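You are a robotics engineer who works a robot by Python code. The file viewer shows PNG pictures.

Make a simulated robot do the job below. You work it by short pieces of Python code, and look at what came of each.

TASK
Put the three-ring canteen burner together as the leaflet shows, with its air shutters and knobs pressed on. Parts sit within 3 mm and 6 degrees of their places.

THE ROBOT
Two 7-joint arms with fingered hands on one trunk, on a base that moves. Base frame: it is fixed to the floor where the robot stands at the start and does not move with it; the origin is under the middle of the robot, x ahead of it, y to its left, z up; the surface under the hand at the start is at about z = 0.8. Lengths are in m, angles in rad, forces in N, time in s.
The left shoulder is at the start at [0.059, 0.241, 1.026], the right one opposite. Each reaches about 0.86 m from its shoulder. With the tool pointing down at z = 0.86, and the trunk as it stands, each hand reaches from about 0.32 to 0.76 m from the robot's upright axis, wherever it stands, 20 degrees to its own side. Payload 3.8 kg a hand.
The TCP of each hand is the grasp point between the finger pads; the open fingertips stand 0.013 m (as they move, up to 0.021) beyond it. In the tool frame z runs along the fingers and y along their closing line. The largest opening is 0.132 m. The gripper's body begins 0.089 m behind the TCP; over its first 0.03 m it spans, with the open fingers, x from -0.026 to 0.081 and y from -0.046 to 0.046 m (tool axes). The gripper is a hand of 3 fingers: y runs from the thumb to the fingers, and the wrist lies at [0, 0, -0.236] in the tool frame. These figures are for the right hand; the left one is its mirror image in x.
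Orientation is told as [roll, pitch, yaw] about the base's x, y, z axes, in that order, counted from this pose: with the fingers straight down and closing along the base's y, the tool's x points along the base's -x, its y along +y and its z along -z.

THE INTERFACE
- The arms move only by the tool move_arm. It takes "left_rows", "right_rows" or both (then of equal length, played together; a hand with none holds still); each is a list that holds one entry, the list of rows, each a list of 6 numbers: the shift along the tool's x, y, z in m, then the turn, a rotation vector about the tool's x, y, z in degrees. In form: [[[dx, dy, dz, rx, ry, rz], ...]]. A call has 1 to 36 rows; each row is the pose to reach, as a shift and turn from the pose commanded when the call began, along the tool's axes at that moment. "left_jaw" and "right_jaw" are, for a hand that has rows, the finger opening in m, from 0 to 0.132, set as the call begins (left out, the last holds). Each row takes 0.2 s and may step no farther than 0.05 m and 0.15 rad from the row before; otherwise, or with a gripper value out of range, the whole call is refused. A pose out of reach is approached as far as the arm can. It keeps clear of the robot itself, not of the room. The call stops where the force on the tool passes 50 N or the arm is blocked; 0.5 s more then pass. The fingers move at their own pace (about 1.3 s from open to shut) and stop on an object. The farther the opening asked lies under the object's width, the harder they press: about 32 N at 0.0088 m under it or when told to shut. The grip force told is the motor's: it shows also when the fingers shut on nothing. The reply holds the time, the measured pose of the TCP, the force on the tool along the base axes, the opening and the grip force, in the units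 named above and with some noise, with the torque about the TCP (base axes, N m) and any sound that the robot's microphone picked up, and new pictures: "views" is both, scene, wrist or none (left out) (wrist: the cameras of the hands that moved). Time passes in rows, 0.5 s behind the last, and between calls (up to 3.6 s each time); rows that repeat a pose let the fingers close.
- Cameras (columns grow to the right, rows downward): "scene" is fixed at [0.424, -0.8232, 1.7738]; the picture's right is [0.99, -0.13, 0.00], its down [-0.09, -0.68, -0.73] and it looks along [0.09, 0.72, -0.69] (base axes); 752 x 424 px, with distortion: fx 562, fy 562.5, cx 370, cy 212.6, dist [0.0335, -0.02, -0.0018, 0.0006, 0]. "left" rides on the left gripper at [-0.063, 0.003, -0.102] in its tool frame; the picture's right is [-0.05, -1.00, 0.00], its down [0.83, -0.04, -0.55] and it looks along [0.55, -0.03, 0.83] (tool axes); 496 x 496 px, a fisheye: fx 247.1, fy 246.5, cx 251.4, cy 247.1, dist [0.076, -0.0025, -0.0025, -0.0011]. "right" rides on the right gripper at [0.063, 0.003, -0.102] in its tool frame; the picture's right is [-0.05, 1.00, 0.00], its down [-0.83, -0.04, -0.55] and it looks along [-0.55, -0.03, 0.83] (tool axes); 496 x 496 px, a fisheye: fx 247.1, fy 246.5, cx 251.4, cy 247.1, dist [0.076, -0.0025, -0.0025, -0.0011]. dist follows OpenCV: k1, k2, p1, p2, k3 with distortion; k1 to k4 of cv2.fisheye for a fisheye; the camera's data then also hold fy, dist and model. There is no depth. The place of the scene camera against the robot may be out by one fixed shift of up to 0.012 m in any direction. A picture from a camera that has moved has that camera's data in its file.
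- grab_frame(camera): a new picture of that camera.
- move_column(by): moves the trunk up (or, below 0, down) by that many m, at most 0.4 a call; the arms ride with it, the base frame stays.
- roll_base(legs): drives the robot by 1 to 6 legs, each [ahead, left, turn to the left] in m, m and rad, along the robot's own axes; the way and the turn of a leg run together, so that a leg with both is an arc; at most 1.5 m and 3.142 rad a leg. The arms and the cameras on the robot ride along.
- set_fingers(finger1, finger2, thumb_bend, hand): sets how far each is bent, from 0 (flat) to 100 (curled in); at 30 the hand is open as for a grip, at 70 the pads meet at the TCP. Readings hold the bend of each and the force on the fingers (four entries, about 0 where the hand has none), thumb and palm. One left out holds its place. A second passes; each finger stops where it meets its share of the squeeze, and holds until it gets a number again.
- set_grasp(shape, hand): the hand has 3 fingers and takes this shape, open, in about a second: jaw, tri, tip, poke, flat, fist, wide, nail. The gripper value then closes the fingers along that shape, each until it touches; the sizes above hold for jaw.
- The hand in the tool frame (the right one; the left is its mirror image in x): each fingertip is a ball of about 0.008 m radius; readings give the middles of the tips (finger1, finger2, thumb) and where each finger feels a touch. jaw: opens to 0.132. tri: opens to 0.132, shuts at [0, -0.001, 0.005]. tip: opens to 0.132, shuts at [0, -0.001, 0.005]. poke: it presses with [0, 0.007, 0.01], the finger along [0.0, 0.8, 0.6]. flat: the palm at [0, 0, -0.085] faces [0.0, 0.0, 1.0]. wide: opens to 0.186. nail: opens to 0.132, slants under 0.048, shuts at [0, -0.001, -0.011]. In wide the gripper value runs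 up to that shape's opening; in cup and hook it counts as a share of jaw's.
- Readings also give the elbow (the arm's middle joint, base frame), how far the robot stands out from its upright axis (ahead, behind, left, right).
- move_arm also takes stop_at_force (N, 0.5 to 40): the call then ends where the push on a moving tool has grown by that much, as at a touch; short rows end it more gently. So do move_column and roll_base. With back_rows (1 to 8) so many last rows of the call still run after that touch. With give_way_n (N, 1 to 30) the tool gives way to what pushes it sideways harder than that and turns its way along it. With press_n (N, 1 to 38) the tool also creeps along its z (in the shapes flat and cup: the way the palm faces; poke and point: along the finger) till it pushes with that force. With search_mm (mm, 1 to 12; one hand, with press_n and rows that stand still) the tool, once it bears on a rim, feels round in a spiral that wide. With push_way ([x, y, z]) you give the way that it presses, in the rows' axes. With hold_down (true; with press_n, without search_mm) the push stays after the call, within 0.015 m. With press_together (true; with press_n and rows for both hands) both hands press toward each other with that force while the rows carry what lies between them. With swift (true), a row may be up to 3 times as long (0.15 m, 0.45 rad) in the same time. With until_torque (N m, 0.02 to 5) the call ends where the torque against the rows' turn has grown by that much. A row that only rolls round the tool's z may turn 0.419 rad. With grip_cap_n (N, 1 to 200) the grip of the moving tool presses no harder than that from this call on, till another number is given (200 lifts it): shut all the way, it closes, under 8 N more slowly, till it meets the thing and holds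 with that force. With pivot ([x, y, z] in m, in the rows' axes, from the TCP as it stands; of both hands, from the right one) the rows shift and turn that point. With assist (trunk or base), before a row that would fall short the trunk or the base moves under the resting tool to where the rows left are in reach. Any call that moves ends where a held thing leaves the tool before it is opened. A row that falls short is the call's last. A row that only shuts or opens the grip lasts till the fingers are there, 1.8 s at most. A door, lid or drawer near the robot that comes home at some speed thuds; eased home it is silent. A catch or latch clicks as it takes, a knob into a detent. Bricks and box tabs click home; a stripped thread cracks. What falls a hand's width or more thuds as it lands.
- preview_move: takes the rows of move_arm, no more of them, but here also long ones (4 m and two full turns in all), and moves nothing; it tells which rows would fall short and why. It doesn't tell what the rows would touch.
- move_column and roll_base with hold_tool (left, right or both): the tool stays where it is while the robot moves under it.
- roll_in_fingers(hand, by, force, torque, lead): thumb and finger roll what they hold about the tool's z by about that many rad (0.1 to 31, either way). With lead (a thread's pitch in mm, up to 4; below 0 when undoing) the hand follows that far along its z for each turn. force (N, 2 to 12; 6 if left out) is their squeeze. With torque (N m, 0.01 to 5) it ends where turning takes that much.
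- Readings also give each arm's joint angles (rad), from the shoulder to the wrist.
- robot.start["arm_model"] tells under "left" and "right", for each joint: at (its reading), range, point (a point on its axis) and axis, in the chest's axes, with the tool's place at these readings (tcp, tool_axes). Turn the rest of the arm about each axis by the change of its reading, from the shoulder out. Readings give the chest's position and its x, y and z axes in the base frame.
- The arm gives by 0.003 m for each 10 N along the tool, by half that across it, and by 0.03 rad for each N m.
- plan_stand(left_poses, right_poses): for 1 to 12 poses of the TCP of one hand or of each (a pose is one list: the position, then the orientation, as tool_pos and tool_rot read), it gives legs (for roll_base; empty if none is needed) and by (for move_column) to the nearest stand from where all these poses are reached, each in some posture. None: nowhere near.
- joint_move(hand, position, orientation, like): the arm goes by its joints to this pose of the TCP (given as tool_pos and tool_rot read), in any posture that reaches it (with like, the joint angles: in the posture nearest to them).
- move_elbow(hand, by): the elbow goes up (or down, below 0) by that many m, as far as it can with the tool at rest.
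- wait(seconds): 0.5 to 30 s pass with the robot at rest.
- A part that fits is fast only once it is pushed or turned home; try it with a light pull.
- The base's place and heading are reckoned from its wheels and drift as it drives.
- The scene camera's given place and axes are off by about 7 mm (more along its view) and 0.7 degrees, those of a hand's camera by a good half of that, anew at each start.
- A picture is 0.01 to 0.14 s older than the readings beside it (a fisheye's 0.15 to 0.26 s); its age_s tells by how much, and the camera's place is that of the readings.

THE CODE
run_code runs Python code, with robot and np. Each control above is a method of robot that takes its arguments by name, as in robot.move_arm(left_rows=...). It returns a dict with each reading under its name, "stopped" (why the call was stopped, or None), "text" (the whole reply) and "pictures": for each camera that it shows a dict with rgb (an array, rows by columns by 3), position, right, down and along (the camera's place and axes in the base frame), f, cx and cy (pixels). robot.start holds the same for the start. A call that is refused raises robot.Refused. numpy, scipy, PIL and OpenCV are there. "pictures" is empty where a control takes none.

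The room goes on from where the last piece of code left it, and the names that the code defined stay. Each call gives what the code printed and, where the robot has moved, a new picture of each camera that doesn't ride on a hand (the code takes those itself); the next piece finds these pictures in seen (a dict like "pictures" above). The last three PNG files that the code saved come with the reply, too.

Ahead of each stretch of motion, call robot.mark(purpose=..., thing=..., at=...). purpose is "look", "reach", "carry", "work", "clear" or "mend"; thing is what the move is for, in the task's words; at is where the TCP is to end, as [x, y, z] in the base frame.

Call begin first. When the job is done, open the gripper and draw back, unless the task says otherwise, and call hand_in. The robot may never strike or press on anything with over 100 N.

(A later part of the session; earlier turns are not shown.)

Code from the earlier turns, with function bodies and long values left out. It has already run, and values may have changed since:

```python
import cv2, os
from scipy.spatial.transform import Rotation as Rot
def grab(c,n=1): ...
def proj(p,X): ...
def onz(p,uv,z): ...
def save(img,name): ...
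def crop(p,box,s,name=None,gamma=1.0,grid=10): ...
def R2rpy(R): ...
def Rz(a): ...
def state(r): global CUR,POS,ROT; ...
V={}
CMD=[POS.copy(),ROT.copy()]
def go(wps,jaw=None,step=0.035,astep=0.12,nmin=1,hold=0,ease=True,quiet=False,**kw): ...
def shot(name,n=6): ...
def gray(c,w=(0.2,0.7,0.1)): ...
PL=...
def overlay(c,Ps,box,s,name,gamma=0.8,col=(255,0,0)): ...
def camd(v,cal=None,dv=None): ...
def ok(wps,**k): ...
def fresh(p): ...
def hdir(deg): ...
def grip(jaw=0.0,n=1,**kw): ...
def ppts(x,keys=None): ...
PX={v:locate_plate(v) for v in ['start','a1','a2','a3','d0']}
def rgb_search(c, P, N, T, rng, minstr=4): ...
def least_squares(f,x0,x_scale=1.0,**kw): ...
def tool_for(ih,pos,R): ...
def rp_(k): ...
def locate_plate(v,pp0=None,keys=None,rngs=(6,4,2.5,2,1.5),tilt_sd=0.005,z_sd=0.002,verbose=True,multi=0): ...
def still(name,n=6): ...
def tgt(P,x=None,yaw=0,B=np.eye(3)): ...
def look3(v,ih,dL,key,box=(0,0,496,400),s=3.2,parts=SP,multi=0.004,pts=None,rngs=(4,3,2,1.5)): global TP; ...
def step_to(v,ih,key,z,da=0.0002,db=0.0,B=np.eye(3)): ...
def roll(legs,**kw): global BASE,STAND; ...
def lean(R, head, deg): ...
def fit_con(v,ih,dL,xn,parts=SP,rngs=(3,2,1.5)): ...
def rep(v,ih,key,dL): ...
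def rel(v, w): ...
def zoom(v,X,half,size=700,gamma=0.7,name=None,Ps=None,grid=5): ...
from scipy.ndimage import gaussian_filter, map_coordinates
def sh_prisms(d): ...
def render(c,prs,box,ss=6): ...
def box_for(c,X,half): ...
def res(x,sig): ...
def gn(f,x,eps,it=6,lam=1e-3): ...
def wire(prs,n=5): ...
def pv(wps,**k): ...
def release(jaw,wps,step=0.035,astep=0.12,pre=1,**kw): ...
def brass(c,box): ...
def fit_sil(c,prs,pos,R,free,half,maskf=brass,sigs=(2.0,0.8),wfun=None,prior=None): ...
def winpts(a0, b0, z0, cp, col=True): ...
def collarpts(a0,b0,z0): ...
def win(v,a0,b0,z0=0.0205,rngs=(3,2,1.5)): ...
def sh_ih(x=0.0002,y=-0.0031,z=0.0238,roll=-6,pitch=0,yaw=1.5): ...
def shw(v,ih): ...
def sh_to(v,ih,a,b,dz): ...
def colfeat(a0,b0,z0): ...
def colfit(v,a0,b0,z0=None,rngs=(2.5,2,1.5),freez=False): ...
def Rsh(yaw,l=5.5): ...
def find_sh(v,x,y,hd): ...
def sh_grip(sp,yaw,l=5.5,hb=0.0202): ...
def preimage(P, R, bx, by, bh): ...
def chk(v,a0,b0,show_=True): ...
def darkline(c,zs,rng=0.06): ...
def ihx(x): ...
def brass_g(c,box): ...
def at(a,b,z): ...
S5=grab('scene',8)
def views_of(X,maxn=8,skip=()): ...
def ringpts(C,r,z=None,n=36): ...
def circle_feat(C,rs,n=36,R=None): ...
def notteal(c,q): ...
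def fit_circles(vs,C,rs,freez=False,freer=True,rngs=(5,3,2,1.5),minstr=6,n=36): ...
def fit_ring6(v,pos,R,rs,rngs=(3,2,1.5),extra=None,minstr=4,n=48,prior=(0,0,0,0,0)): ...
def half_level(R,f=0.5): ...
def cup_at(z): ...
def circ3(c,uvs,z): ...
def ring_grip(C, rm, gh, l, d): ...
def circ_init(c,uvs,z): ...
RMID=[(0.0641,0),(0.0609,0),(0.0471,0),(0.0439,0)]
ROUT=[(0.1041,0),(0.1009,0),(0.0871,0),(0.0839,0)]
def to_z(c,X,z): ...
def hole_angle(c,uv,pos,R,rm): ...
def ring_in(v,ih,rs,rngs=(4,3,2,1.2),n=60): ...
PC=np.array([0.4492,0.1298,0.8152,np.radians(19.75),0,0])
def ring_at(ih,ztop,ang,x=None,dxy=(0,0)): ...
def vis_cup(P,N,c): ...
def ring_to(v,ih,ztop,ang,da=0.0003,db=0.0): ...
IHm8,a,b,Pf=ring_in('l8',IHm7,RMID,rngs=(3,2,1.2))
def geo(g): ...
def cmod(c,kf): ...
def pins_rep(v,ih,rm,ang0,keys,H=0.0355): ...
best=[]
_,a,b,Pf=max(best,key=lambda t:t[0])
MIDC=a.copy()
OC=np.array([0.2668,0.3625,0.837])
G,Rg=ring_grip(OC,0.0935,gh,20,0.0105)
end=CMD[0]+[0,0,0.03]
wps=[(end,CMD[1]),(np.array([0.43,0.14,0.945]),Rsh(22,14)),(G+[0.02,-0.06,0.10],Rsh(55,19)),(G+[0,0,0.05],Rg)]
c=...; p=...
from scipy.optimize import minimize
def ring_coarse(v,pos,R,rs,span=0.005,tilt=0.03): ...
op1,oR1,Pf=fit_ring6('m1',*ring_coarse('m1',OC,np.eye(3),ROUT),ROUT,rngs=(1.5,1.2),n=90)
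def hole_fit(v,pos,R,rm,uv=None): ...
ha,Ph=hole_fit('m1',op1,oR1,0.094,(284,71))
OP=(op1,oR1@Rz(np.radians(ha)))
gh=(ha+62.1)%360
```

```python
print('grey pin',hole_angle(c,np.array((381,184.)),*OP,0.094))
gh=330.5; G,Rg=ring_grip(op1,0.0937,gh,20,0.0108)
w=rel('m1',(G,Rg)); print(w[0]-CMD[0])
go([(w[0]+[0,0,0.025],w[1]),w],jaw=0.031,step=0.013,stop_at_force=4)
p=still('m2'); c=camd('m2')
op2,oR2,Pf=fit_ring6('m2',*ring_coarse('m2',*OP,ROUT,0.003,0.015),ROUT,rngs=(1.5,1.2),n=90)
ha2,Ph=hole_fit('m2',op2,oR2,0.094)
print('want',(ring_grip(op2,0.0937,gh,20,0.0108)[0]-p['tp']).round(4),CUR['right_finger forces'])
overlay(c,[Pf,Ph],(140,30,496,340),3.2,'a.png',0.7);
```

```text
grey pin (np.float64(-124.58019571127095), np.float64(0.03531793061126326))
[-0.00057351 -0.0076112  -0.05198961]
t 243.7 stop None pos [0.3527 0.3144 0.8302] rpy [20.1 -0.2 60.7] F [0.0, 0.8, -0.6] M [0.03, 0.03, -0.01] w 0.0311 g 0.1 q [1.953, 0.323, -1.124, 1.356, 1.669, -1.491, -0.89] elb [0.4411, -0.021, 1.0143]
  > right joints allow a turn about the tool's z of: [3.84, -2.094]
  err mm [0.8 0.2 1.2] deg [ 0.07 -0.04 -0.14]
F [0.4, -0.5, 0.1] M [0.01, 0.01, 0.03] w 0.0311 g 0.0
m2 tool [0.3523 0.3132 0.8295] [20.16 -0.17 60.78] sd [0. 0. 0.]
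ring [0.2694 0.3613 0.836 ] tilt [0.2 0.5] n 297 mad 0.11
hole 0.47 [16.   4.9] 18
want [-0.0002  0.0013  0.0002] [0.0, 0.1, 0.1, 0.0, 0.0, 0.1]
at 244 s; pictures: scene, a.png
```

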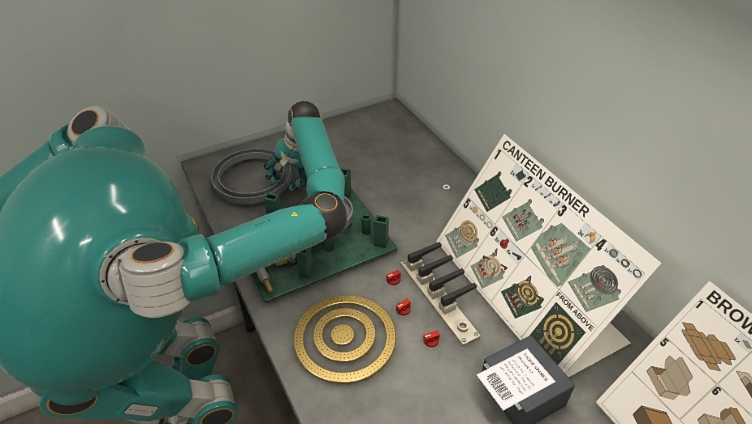

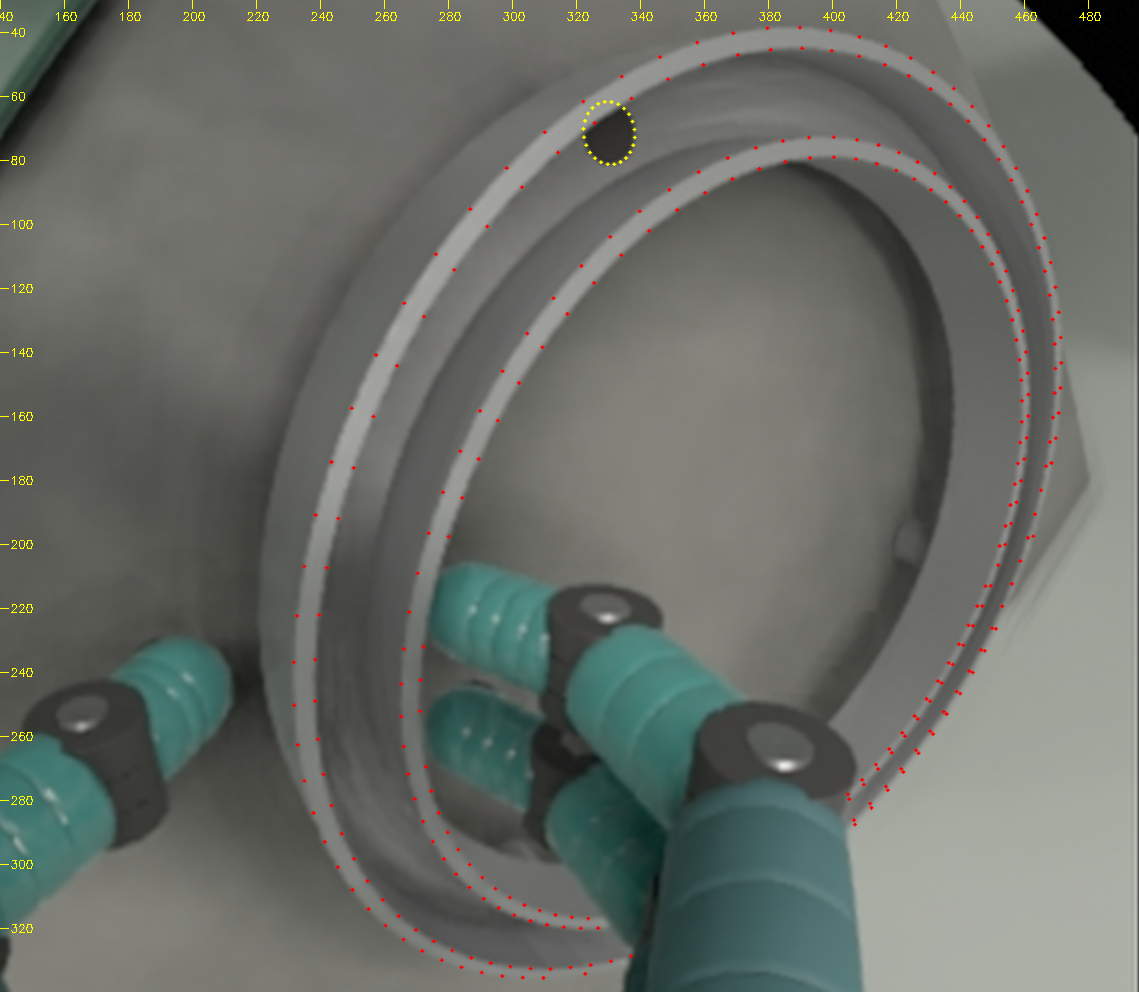

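```python
OP=(op2,oR2@Rz(np.radians(ha2*0.7)))
r=grip(0.0,grip_cap_n=200,n=5)
p=shot('m3'); op3,oR3,Pf=fit_ring6('m3',*ring_coarse('m3',*OP,ROUT,0.004,0.03),ROUT,rngs=(1.5,1.2),n=90); ha3,Ph=hole_fit('m3',op3,oR3,0.094); print(CUR['right_touch'])
IHo=(p['tR'].T@(op3-p['tp']),p['tR'].T@oR3@Rz(np.radians(ha3)))
if sum(CUR['right_finger forces'])>45:
    robot.mark(purpose='carry',thing='outer ring burner body',at=list(map(float,ring_at(IHo,0.89,207.9)[0])))
    go([(CMD[0]+[0,0,0.04],CMD[1])],step=0.011)
    p=still('m4'); print(CUR['right_mean force'],CUR['right_finger forces'],CUR['right_touch'])
    def ring_in2(v,ih,rs,rm,span=0.004,tilt=0.03,n=90):
        p=V[v]; a,b,Pf=fit_ring6(v,*ring_coarse(v,p['tp']+p['tR']@ih[0],p['tR']@ih[1],rs,span,tilt),rs,rngs=(1.5,1.2),n=n)
        ha,Ph=hole_fit(v,a,b,rm); b=b@Rz(np.radians(ha))
        ih2=(p['tR'].T@(a-p['tp']),p['tR'].T@b); print('in hand',(ih2[0]*1000).round(1),'turned',np.degrees(Rot.from_matrix(ih2[1]@ih[1].T).as_rotvec()).round(1)); return ih2,a,b,np.vstack([Pf,Ph])
    IHo4,a,b,Pf=ring_in2('m4',IHo,ROUT,0.094,0.008,0.08)
    overlay(camd('m4'),[Pf],(140,20,496,350),3.2,'a.png',0.7)
```

```text
t 246.2 stop None pos [0.3527 0.3144 0.8297] rpy [19.9 -0.2 60.7] F [-0.8, 0.2, -0.1] M [-0.09, -0.11, -0.05] w 0.0206 g 31.9 q [1.955, 0.321, -1.126, 1.358, 1.667, -1.492, -0.887] elb [0.4411, -0.021, 1.0143]
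  > right joints allow a turn about the tool's z of: [3.84, -2.094]
  tips [[0.0114, 0.0171, 0.0043], [-0.0114, 0.0169, 0.0047], [0.0001, -0.015, 0.0024]] [13.2, 13.6, 0.1, 0.0, 26.9, 0.1]
m3 tool [0.352  0.3145 0.8305] [19.92 -0.16 60.71] sd [0. 0. 0.]
ring [0.27   0.3621 0.8378] tilt [0.1  0.44] n 292 mad 0.1
hole 0.65 [14.1  4.1] 14
[[0.0119, 0.0125, 0.0032], [-0.012, 0.0128, 0.0025], [-0.0007, -0.0105, 0.0051]]
t 247.6 stop None pos [0.3529 0.3134 0.8702] rpy [19.6 -0.3 60.7] F [-0.1, 0.1, -2.8] M [-0.15, -0.25, 0.01] w 0.0207 g 31.9 q [2.012, 0.33, -1.079, 1.354, 1.707, -1.553, -0.864] elb [0.4414, -0.0194, 1.0372]
  > right joints allow a turn about the tool's z of: [4.363, -2.094]
  err mm [ 1.  -0.8  1.2] deg [-0.13 -0.52 -0.2 ]
F [-0.9, -0.1, -2.8] M [-0.11, -0.2, 0.0] w 0.0207 g 31.3
m4 tool [0.3517 0.3114 0.8707] [19.68 -0.16 60.72] sd [0. 0. 0.]
[-0.2, -0.01, -2.67] [14.3, 15.7, 0.0, 0.1, 29.5, 0.1] [[0.0125, 0.0132, 0.0031], [-0.0123, 0.0127, 0.0021], [-0.0016, -0.0097, 0.005]]
ring [0.2688 0.3584 0.8742] tilt [-1.93  1.71] n 291 mad 0.1
hole 0.31 [15.8  4.8] 14
in hand [-0.4 90.9 28.9] turned [ 2.2  0.2 -0.3]
at 248 s; pictures: scene, a.png
```

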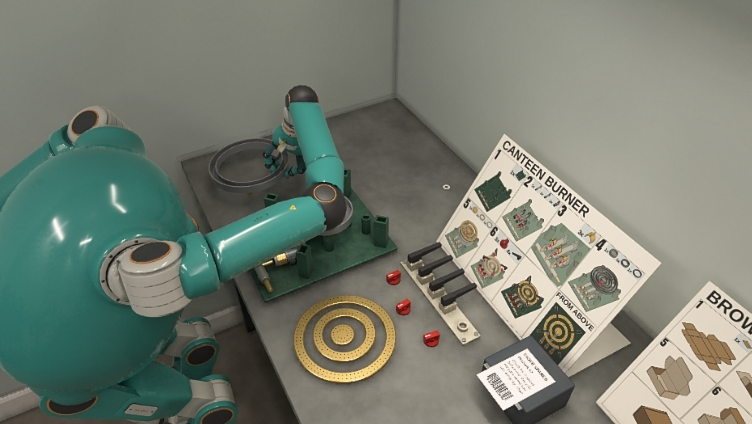

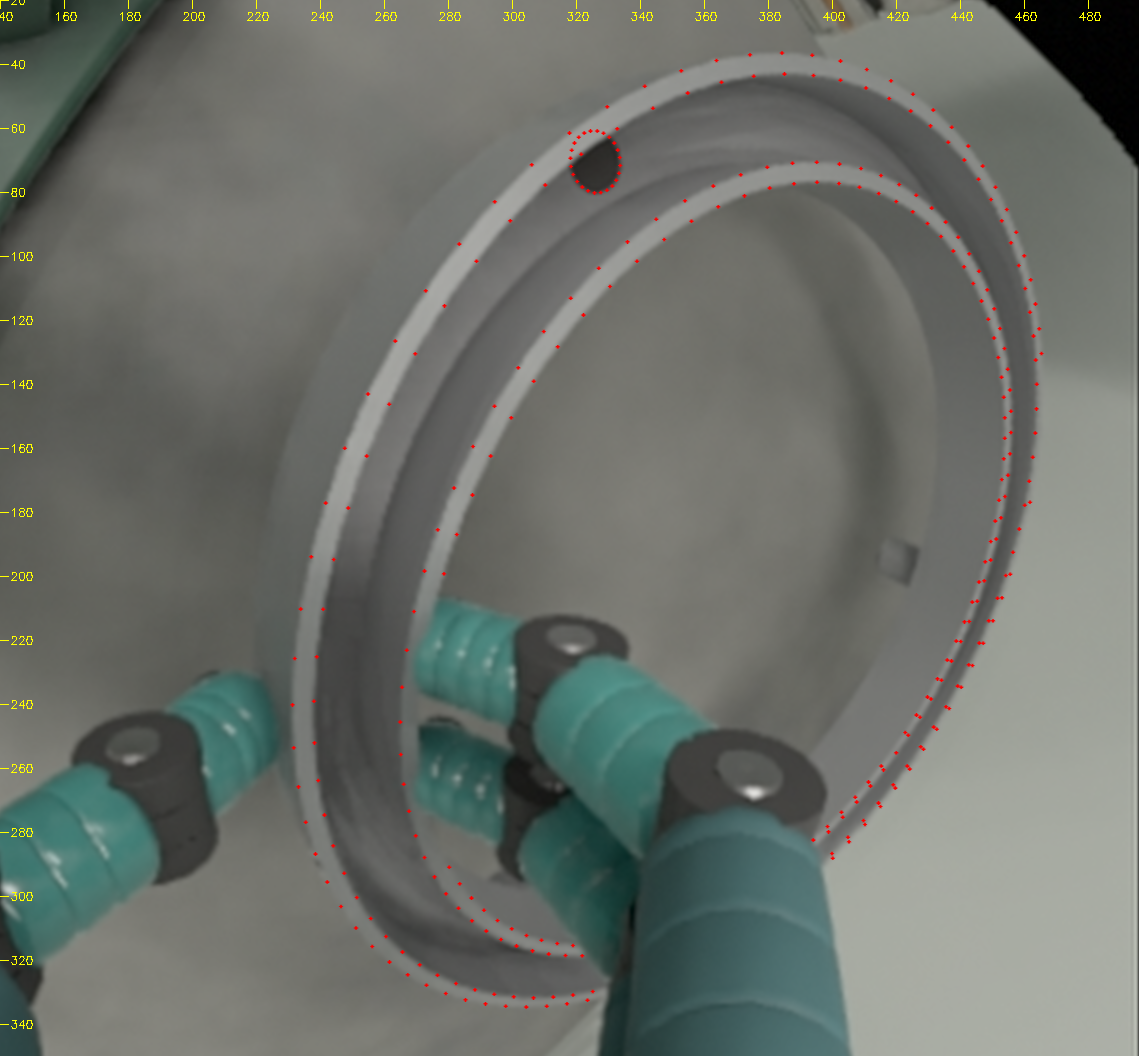

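```python
PC=np.array([MIDC[0]-0.0003,MIDC[1],0.8152,np.radians(19.95),0,0])
cur_ang=np.degrees(np.arctan2(b[1,0],b[0,0])-PC[3])%360; print(cur_ang)
wf=ring_at(IHo4,0.926,207.9); w2=ring_at(IHo4,0.955,211,dxy=(-0.012,0.015)); w1=ring_at(IHo4,0.948,cur_ang-6,dxy=(-0.155,0.195))
print(wf[0],np.degrees(R2rpy(wf[1])))
wps=[w1,w2,wf]
if ok(wps,step=0.025,astep=0.07):
    go(wps,step=0.025,astep=0.07)
    p=still('m5'); IHo5,a,b,Pf=ring_in2('m5',IHo4,ROUT,0.094)
    PX['m5']=locate_plate('m5',pp0=PX['l6'],multi=0.005)
    overlay(camd('m5'),[ppts(PX['m5']),Pf],(40,0,496,420),2.8,'a.png',0.7)
```

```text
248.76326405268878
[0.48111829 0.03998651 0.91833976] [22.20382735 -0.7032164  19.80974066]
t 251.8 stop None pos [0.4826 0.0402 0.9204] rpy [22.3 -0.5 19.8] F [-0.1, 0.0, -3.1] M [-0.29, -0.1, 0.02] w 0.0207 g 32.1 q [1.665, 1.258, -0.763, 1.998, 1.845, -1.504, -0.452] elb [0.4476, -0.3223, 1.0534]
  > right joints allow a turn about the tool's z of: [3.491, -2.618]
  err mm [1.5 0.2 2.1] deg [0.07 0.22 0.02]
F [0.2, 0.4, -2.9] M [-0.25, -0.11, -0.03] w 0.0207 g 31.8
m5 tool [0.4808 0.0397 0.9199] [22.19 -0.67 19.35] sd [0. 0. 0.]
ring [0.4486 0.1293 0.9265] tilt [0.12 0.76] n 290 mad 0.11
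hole 0.89 [14.6  4.1] 12
in hand [ 0.7 90.7 29.9] turned [ 0.6  0.6 -0.7]
plate m5 [0.4503 0.1293 0.8143] [19.64 -0.13  0.44] n 54 mad 0.08 score 199.0
at 252 s; pictures: scene, a.png
```

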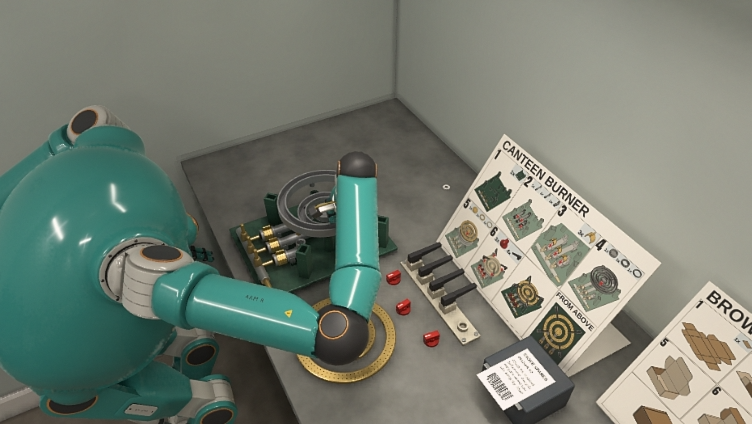

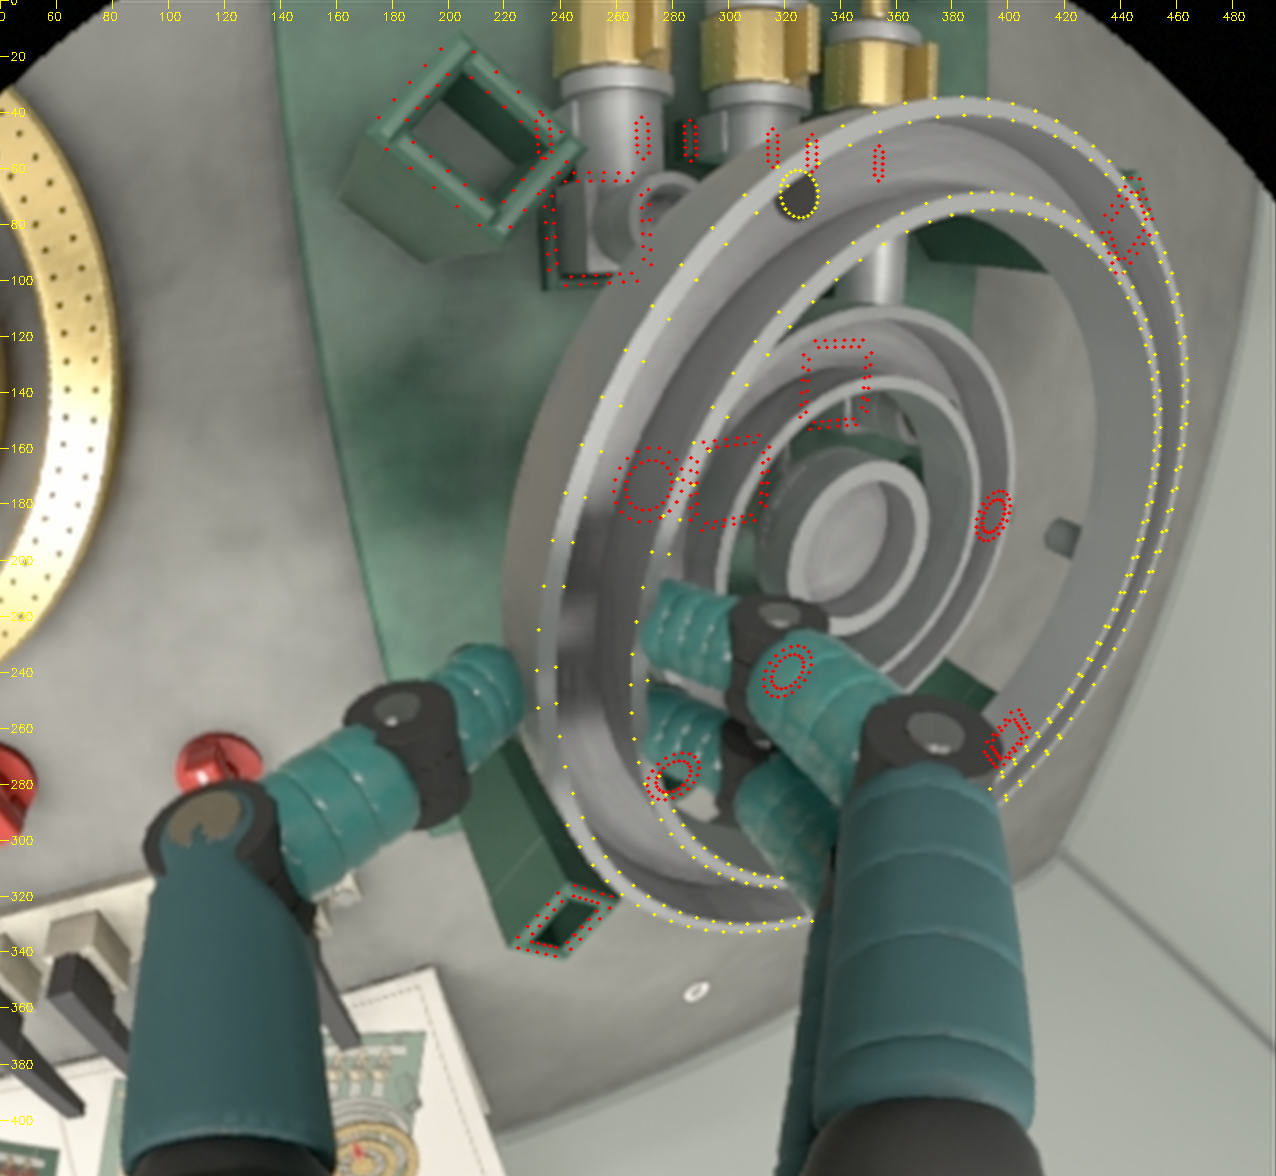

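```python
def hole_fit(v,pos,R,rm,uv=None):
    c=camd(v); an,dp=(0.0,0.016) if uv is None else hole_angle(c,np.array(uv,float),pos,R,rm); y=np.array([np.radians(an)*rm,dp,0.0048])
    feat=lambda y: circle_feat(pos+R@[rm*np.cos(y[0]/rm),rm*np.sin(y[0]/rm),-y[1]],[y[2]],24,R)
    for rng in (2.5,1.5,1.2):
        P,N,T=feat(y); q,n,st,k=rgb_search(c,P,N,T,rng,6)
        y=least_squares(lambda y: np.r_[np.sum((proj(c,feat(y)[0][k])-q[k])*n[k],1),(y[2]-0.0048)*3000],y,loss='cauchy',f_scale=0.25,x_scale=0.001).x
    print('hole',np.degrees(y[0]/rm).round(2),(y[1:]*1000).round(1),k.sum()); return np.degrees(y[0]/rm),feat(y)[0]
def seen_through(v,a,b,rin=0.083,rout=0.105,h=0.026):
    # which points are not hidden by the held ring
    def f(P,N,c):
        okk=np.ones(len(P),bool)
        rr=[]
        for dz in (0,-h):
            o=(c['position']-a)@b; d=(P-c['position'])@b; t=(dz-o[2])/d[:,2]; r=np.linalg.norm((o+d*t[:,None])[:,:2],axis=1); rr.append(r)
        return ((rr[0]<rin)&(rr[1]<rin))|((rr[0]>rout)&(rr[1]>rout))
    return f
def outer_check(v,ih,neck0):
    p=V[v]; c=camd(v); ih2,a,b,Pf=ring_in2(v,ih,ROUT,0.094,0.002,0.015); vis=seen_through(v,a,b)
    m0=np.r_[MIDC[:2],0.890]
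    mp_,mR_,Pm=fit_ring6(v,*ring_coarse(v,m0,np.eye(3),RMID,0.003,0.005),RMID,rngs=(1.5,1.2),n=72,extra=vis,prior=(0,0,0,100,100))
    cp_,cR_,Pc=fit_ring6(v,mp_+[0,0,0.003],np.eye(3),[(0.024,0),(0.019,0)],rngs=(2,1.5,1.2),extra=vis,prior=(0,0,0,30,30))
    return ih2,a,b,mp_,[Pf,Pm,Pc]
IHo5,a,b,mp_,Ps=outer_check('m5',IHo5,None); c=camd('m5')
nk0=np.r_[mp_[:2],0.8657]+0.094*hdir(19.85+207.9)
print('offset',((a-mp_)*1000).round(1),'inlet bearing',(np.degrees(np.arctan2(b[1,0],b[0,0]))-19.85)%360, 'grey pin',hole_angle(c,np.array((418.,191.3)),a,b,0.094))
overlay(c,Ps+[ringpts(nk0,0.011),],(230,40,470,300),4.5,'a.png',0.7)
zoom('m5',nk0,0.02,500,name='b.png',Ps=[ringpts(nk0,0.011),ringpts(nk0,0.0083)]);
```

```text
ring [0.4486 0.1294 0.9265] tilt [0.1  0.75] n 293 mad 0.12
hole -0.23 [16.2  4.9] 16
in hand [ 0.6 90.7 29.9] turned [-0.  -0.1  0.2]
ring [0.4507 0.13   0.8902] tilt [0.26 0.07] n 181 mad 0.12
ring [0.4516 0.1358 0.8894] tilt [ 0.86 -2.19] n 37 mad 0.42
offset [-2.2 -0.6 36.3] inlet bearing 208.1990539883715 grey pin (np.float64(-124.95009107301408), np.float64(0.03285861790104818))
at 252 s; pictures: a.png, b.png
```

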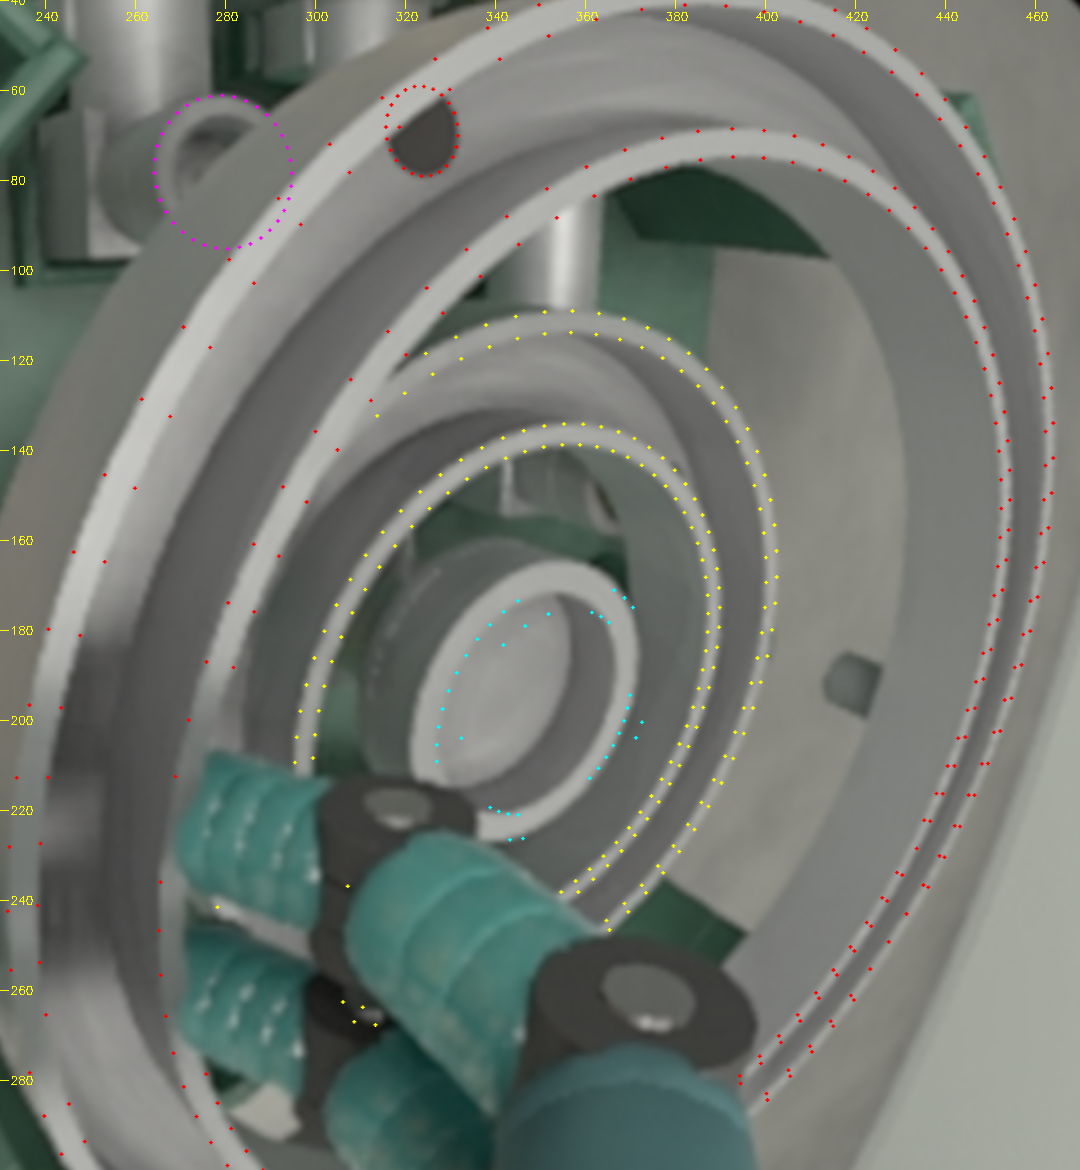

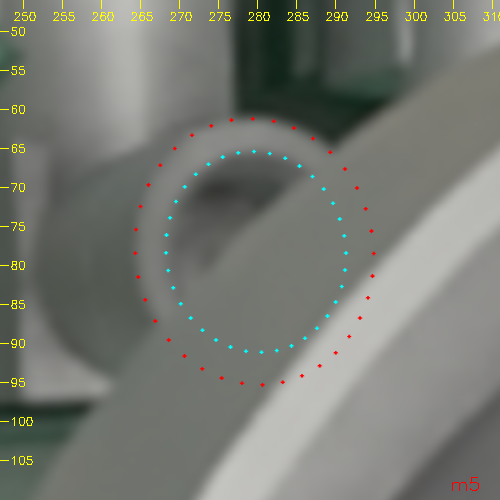

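```python
cp_,cR_,Pc=fit_ring6('m5',onz(c,(346,196),0.891),np.eye(3),[(0.024,0),(0.019,0)],rngs=(2.5,2,1.5,1.2),prior=(0,0,0,10,10)); print('cup rel mid',((cp_-mp_)*1000).round(1))
def outer_to(v,ih,C,ztop,ang=19.85+207.9): return rel(v,tool_for(ih,np.r_[C[:2],ztop],Rz(np.radians(ang))))
w=outer_to('m5',IHo5,mp_,0.9045); print(w[0]-CMD[0])
go([w],step=0.008,stop_at_force=4)
p=still('m6'); IHo6,a,b,mp6,Ps=outer_check('m6',IHo5,None); c=camd('m6')
print('offset',((a-mp6)*1000).round(1),'inlet bearing',(np.degrees(np.arctan2(b[1,0],b[0,0]))-19.85)%360)
nk0=np.r_[mp6[:2],mp6[2]-0.0245]+0.094*hdir(19.85+207.9)
overlay(c,Ps[:2]+[ringpts(nk0,0.011),],(210,30,480,340),3.8,'a.png',0.7);
```

```text
ring [0.4496 0.1231 0.896 ] tilt [0.36 0.1 ] n 88 mad 0.1
cup rel mid [-1.1 -6.8  5.8]
[ 0.00170669  0.00052635 -0.02307162]
t 253.7 stop None pos [0.4838 0.0418 0.896 ] rpy [23.  -1.1 19.4] F [1.3, 0.8, -2.5] M [-0.22, -0.12, -0.02] w 0.0204 g 32.2 q [1.658, 1.285, -0.806, 2.023, 1.827, -1.433, -0.461] elb [0.4432, -0.3298, 1.0393]
  > right joints allow a turn about the tool's z of: [3.491, -2.443]
  err mm [1.  1.3 0.7] deg [ 0.17  0.02 -0.07]
F [0.0, -0.6, -3.4] M [-0.28, -0.12, 0.01] w 0.0204 g 32.0
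m6 tool [0.4812 0.0404 0.8961] [23.09 -0.98 19.4 ] sd [0. 0. 0.]
ring [0.4486 0.1296 0.9047] tilt [ 0.42 -0.54] n 288 mad 0.11
hole 0.26 [16.2  4.9] 16
in hand [ 0.9 90.8 29.3] turned [-0.4  0.3 -0.2]
ring [0.4489 0.1287 0.8903] tilt [0.43 0.29] n 180 mad 0.11
ring [0.4494 0.1325 0.8913] tilt [-0.12 -1.49] n 37 mad 0.34
offset [-0.3  1.  14.4] inlet bearing 208.520716268331
at 254 s; pictures: scene, a.png
```

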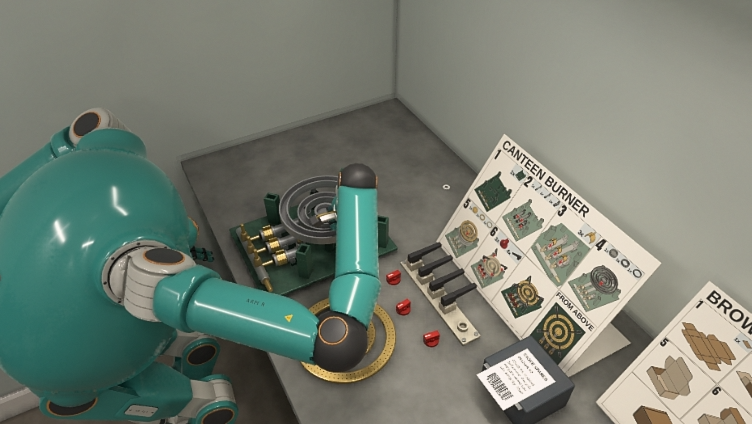

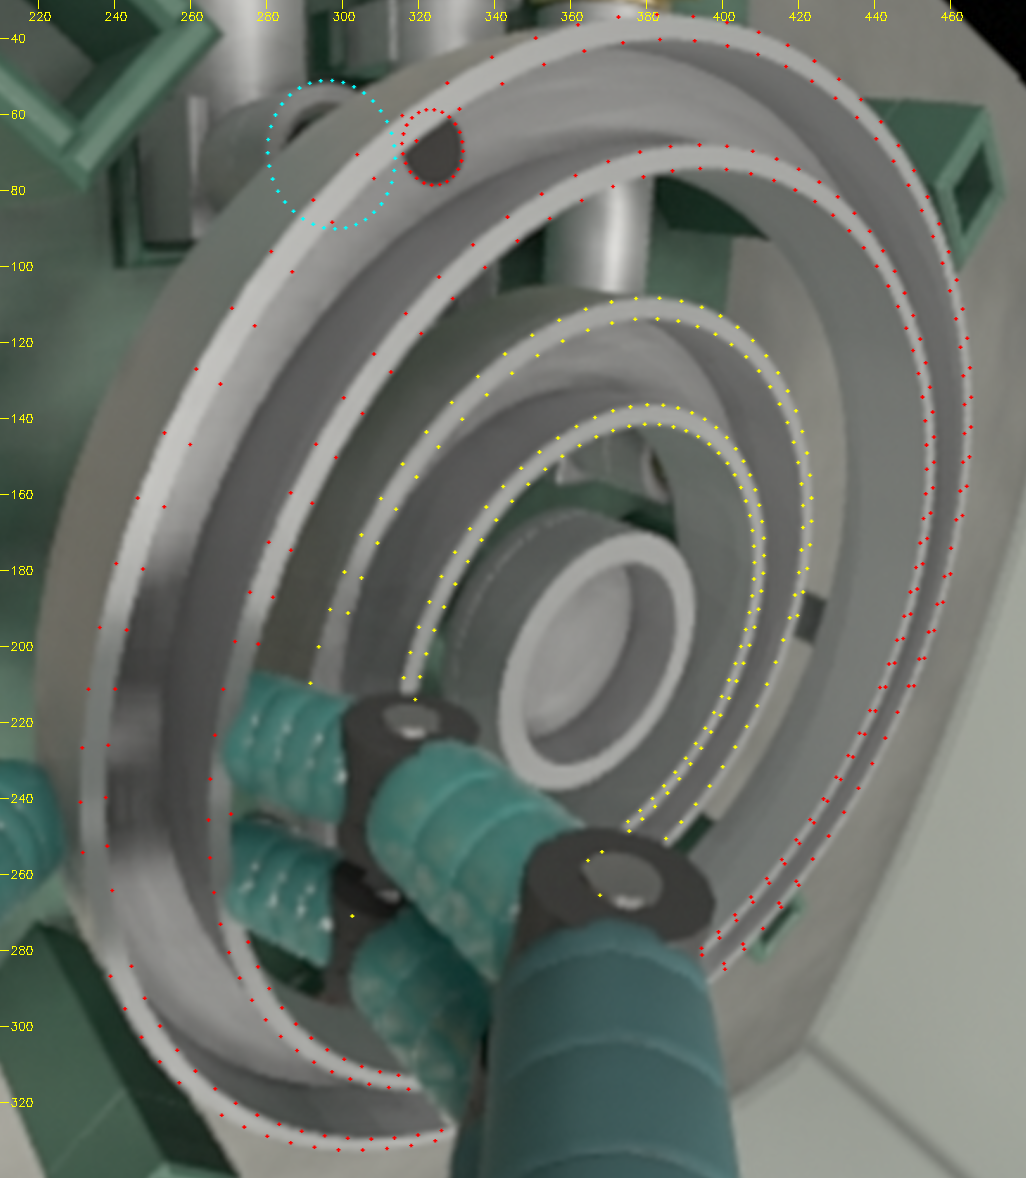

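```python
cp_,cR_,Pc=fit_ring6('m6',onz(c,(366.5,204),0.890),np.eye(3),[(0.025,0),(0.020,0)],rngs=(2.5,2,1.5,1.2),prior=(0,0,0,10,10)); print('cup rel mid',((cp_-mp6)*1000).round(1))
Rlev=Rot.from_rotvec(np.radians([-0.2,0.35,0])).as_matrix()
def outer_to(v,ih,C,ztop,ang=19.85+207.95): return rel(v,tool_for(ih,np.r_[C[:2],ztop],Rlev@Rz(np.radians(ang))))
w1=outer_to('m6',IHo6,mp6,0.9025); w2=outer_to('m6',IHo6,mp6,0.889); print(w1[0]-CMD[0])
r=go([w1,w2],step=0.003,ease=False,stop_at_force=4)
p=still('m7'); print(CUR['right_mean force']); IHo7,a,b,mp7,Ps=outer_check('m7',IHo6,None); c=camd('m7')
print('offset',((a-mp7)*1000).round(1),'inlet bearing',(np.degrees(np.arctan2(b[1,0],b[0,0]))-19.85)%360)
overlay(c,Ps[:2],(210,30,480,340),3.4,'a.png',0.7);
```

```text
ring [0.4476 0.122  0.8928] tilt [-1.24 -3.85] n 58 mad 0.19
cup rel mid [-1.4 -6.7  2.4]
[-0.00055146 -0.00141152 -0.00102189]
t 255.9 stop None pos [0.4823 0.0383 0.8818] rpy [22.3 -1.  19. ] F [1.4, 1.9, -1.6] M [-0.15, -0.11, -0.02] w 0.0199 g 32.1 q [1.635, 1.285, -0.82, 2.037, 1.798, -1.419, -0.452] elb [0.4423, -0.332, 1.0377]
  > right joints allow a turn about the tool's z of: [3.491, -2.443]
  err mm [ 0.  -0.8  1.1] deg [ 0.24 -0.08  0.03]
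F [1.7, 2.4, -1.5] M [-0.17, -0.03, 0.01] w 0.0199 g 31.6
m7 tool [0.4819 0.0398 0.8818] [22.43 -0.89 18.93] sd [0. 0. 0.]
[0.97, 2.2, -2.04]
ring [0.4498 0.1277 0.8918] tilt [ 0.73 -0.27] n 164 mad 0.4
hole 1.49 [13.2  4.8] 18
in hand [ 1.6 90.3 26.4] turned [-0.5  0.8 -1.3]
ring [0.45   0.1304 0.8906] tilt [0.24 0.01] n 96 mad 0.08
ring [0.4499 0.1309 0.8933] tilt [-0.2  -0.26] n 42 mad 0.37
offset [-0.1 -2.7  1.2] inlet bearing 209.52889828018752
at 256 s; pictures: scene, a.png
```

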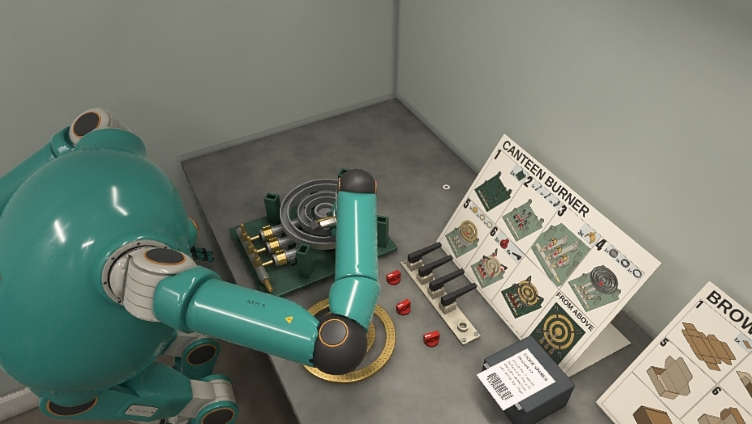

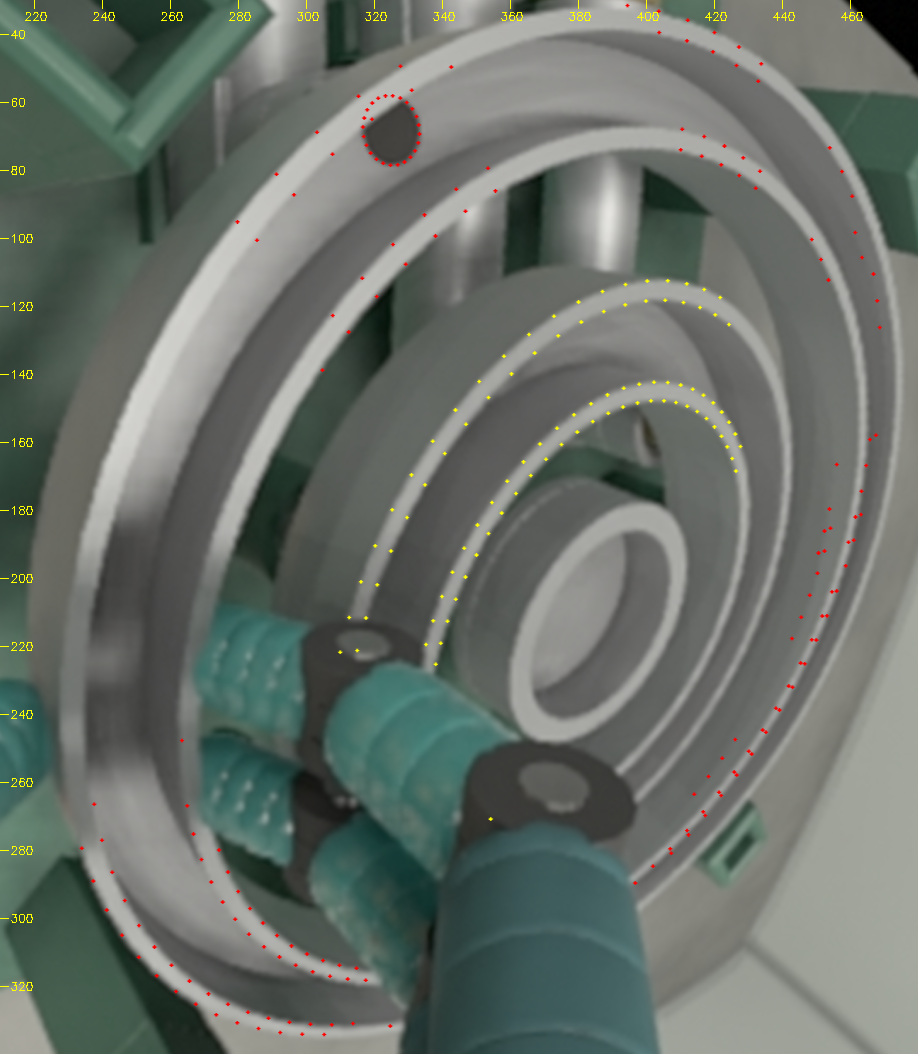

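```python
p=V['m7']; piv=p['tp']+p['tR']@[0,0,0.005]
def tilt_about(ih,p,deg):
    Q=Rot.from_rotvec(np.radians(deg)*hdir(19.85)).as_matrix(); a=p['tp']+p['tR']@ih[0]; b=p['tR']@ih[1]
    return (p['tR'].T@(piv+Q@(a-piv)-p['tp']),p['tR'].T@Q@b)
IHo7,a,b,Pf=ring_in2('m7',tilt_about(IHo6,p,3.5),ROUT,0.094,0.003,0.02)
vis=seen_through('m7',a,b)
mp7,mR_,Pm=fit_ring6('m7',mp7,np.eye(3),RMID,rngs=(1.5,1.2),n=72,extra=vis,prior=(0,0,0,100,100))
for k,an in (('sR',0),('rFR',125),('rL',-125)):
    q=a+b@[0.094*np.cos(np.radians(an)),0.094*np.sin(np.radians(an)),-0.035]; t=np.r_[mp7[:2],mp7[2]-0.025]+Rz(np.radians(19.85))@[*PL[k],0]
    print(k,(Rz(np.radians(-19.85))@(q-t)*1000).round(1))
overlay(c,[Pf,Pm],(210,30,490,340),3.4,'a.png',0.7);
```

```text
ring [0.4503 0.1281 0.8939] tilt [ 1.04 -2.89] n 293 mad 0.12
hole 0.22 [16.   4.9] 18
in hand [ 1.1 91.3 24.5] turned [ 0.4 -0.2 -0.3]
ring [0.45   0.1302 0.8906] tilt [0.4  0.21] n 122 mad 0.08
sR [-0.2 -0.7 -9. ]
rFR [-0.2  0.3 -8.8]
rL [-1.1 -0.3 -1.6]
at 256 s; pictures: a.png
```

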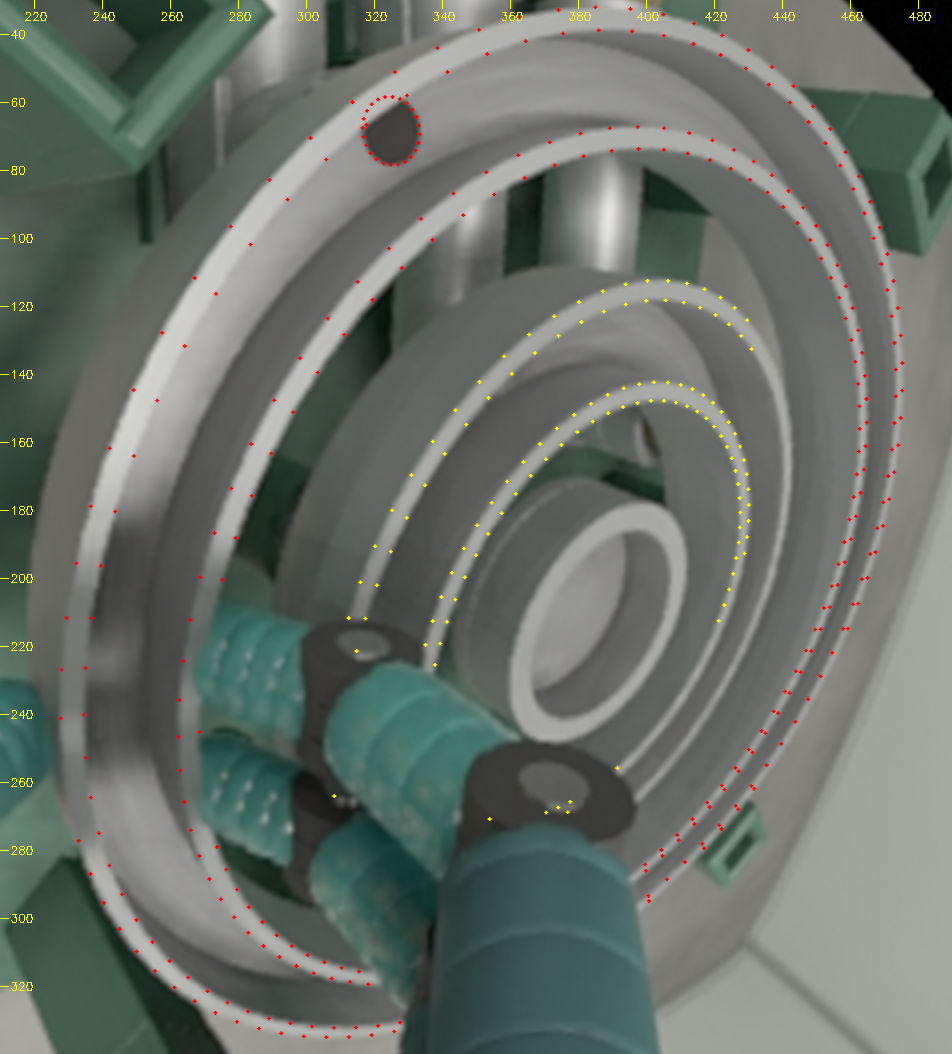

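```python
r=grip(0.026,n=3)
p=shot('m8'); c=camd('m8')
a,b,Pf=fit_ring6('m8',*ring_coarse('m8',np.r_[mp7[:2],0.892],Rot.from_rotvec(np.radians(1.2)*hdir(19.85)).as_matrix()@Rz(np.radians(227.8)),ROUT,0.003,0.035),ROUT,rngs=(1.5,1.2),n=90)
mp8,mR_,Pm=fit_ring6('m8',*ring_coarse('m8',mp7,np.eye(3),RMID,0.002,0.005),RMID,rngs=(1.5,1.2),n=72,prior=(0,0,0,100,100))
print(((a-mp8)*1000).round(1))
overlay(c,[Pf,Pm],(210,30,490,340),3.4,'a.png',0.7);
```

```text
t 257.7 stop None pos [0.4818 0.0381 0.8814] rpy [22.2 -1.  18.9] F [0.0, 1.3, -0.1] M [0.01, -0.01, -0.02] w 0.0251 g 0.3 q [1.635, 1.285, -0.82, 2.039, 1.794, -1.421, -0.449] elb [0.4423, -0.332, 1.0377]
  > right joints allow a turn about the tool's z of: [3.491, -2.443]
  tips [[0.0111, 0.0203, 0.005], [-0.0123, 0.0194, 0.0044], [0.0005, -0.0192, 0.0035]] [1.0, 1.1, 0.0, 0.0, 0.1, 0.1]
m8 tool [0.4811 0.0393 0.8819] [22.23 -0.9  18.9 ] sd [0. 0. 0.]
ring [0.4497 0.1296 0.8911] tilt [0.48 0.18] n 286 mad 0.12
ring [0.4497 0.1298 0.8911] tilt [0.42 0.23] n 189 mad 0.12
[-0.  -0.2 -0. ]
at 258 s; pictures: scene, a.png
```

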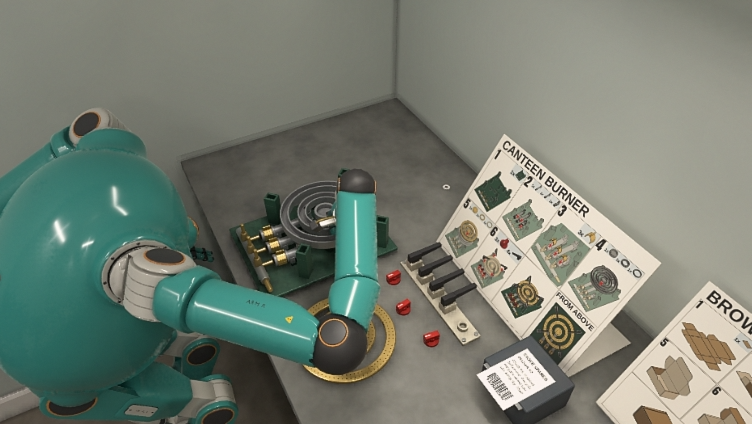

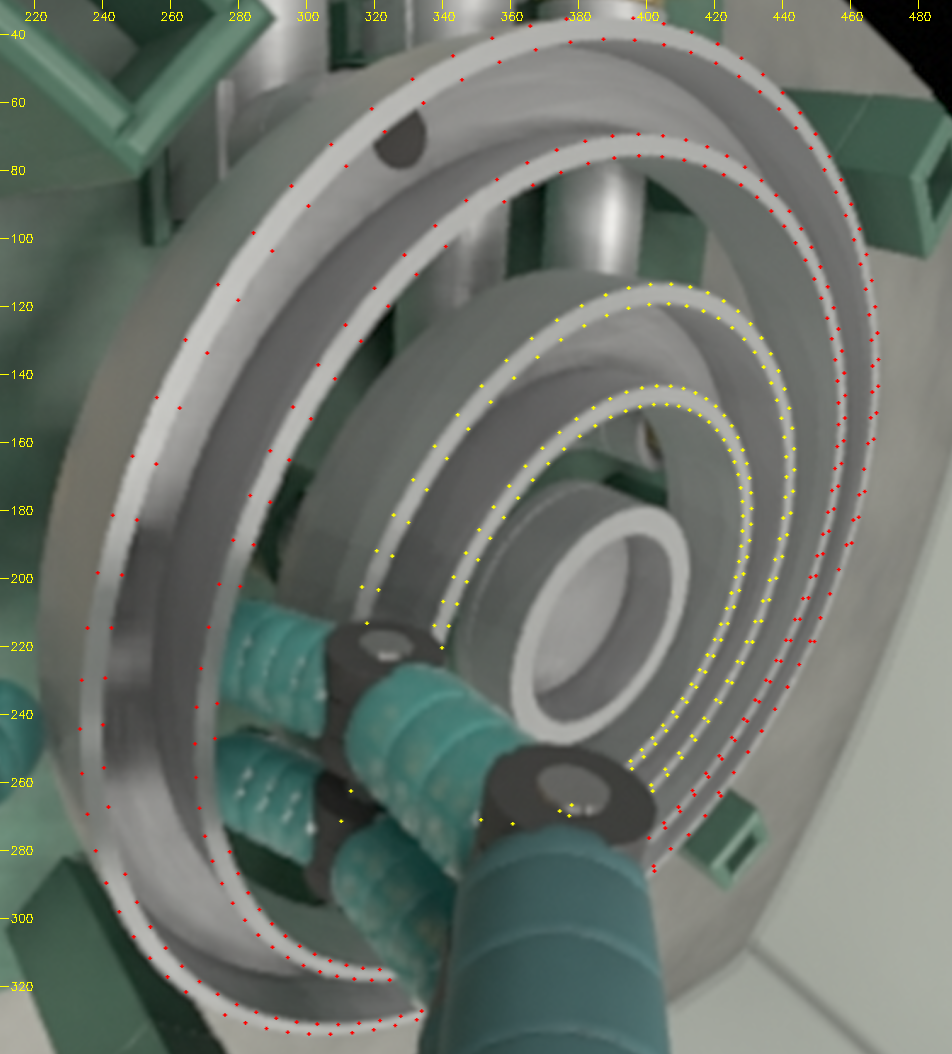

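```python
for v,uv,mc in (('m5',(346,196),mp_),('m6',(366.5,204),mp6),('m8',(386.5,213),mp8)):
    c=camd(v)
    for R_ in ((0.024,0.019),(0.025,0.0198)):
        z=0.896 if R_[0]<0.0245 else 0.891
        cp_,cR_,Pc=fit_ring6(v,onz(c,uv,z),np.eye(3),[(R_[0],0),(R_[1],0)],rngs=(2,1.5,1.2),prior=(0,0,0,10,10)); print(v,R_,((cp_-mc)*1000).round(1))
xk=fit_circles(['m5','m6','m8','l9','l5'],np.array([0.4496,0.1231,0.896]),[0.024,0.019],freez=True,rngs=(3,2,1.5))
S7=grab('scene',6); crop(S7,(270,165,360,255),10,'a.png',0.7,grid=10)
X=[0.46,-0.165,0.805]
save(np.hstack([zoom(v,X,0.12,500,grid=0,gamma=1.0) for v in ('k4','g0','k1')]),'b.png'); crop(S5,(285,285,405,390),9,'c.png',1.0,grid=10);
```

```text
ring [0.4496 0.123  0.8961] tilt [0.42 0.14] n 87 mad 0.1
m5 (0.024, 0.019) [-1.1 -6.9  5.9]
ring [0.4506 0.1287 0.891 ] tilt [0.41 0.16] n 86 mad 0.09
m5 (0.025, 0.0198) [-0.1 -1.3  0.9]
ring [0.4474 0.116  0.8971] tilt [ 0.79 -4.49] n 60 mad 0.17
m6 (0.024, 0.019) [ -1.6 -12.7   6.7]
ring [0.4489 0.1279 0.8906] tilt [0.39 0.14] n 91 mad 0.08
m6 (0.025, 0.0198) [-0.1 -0.7  0.3]
ring [0.4474 0.119  0.8959] tilt [-1.31 -4.02] n 60 mad 0.28
m8 (0.024, 0.019) [ -2.3 -10.9   4.7]
ring [0.4481 0.1252 0.8921] tilt [-2.58 -3.91] n 57 mad 0.26
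m8 (0.025, 0.0198) [-1.7 -4.6  0.9]
circles [0.4495 0.1268 0.8927] [24.6 19.3] n 191 mad 0.4
at 258 s; pictures: a.png, b.png, c.png
```

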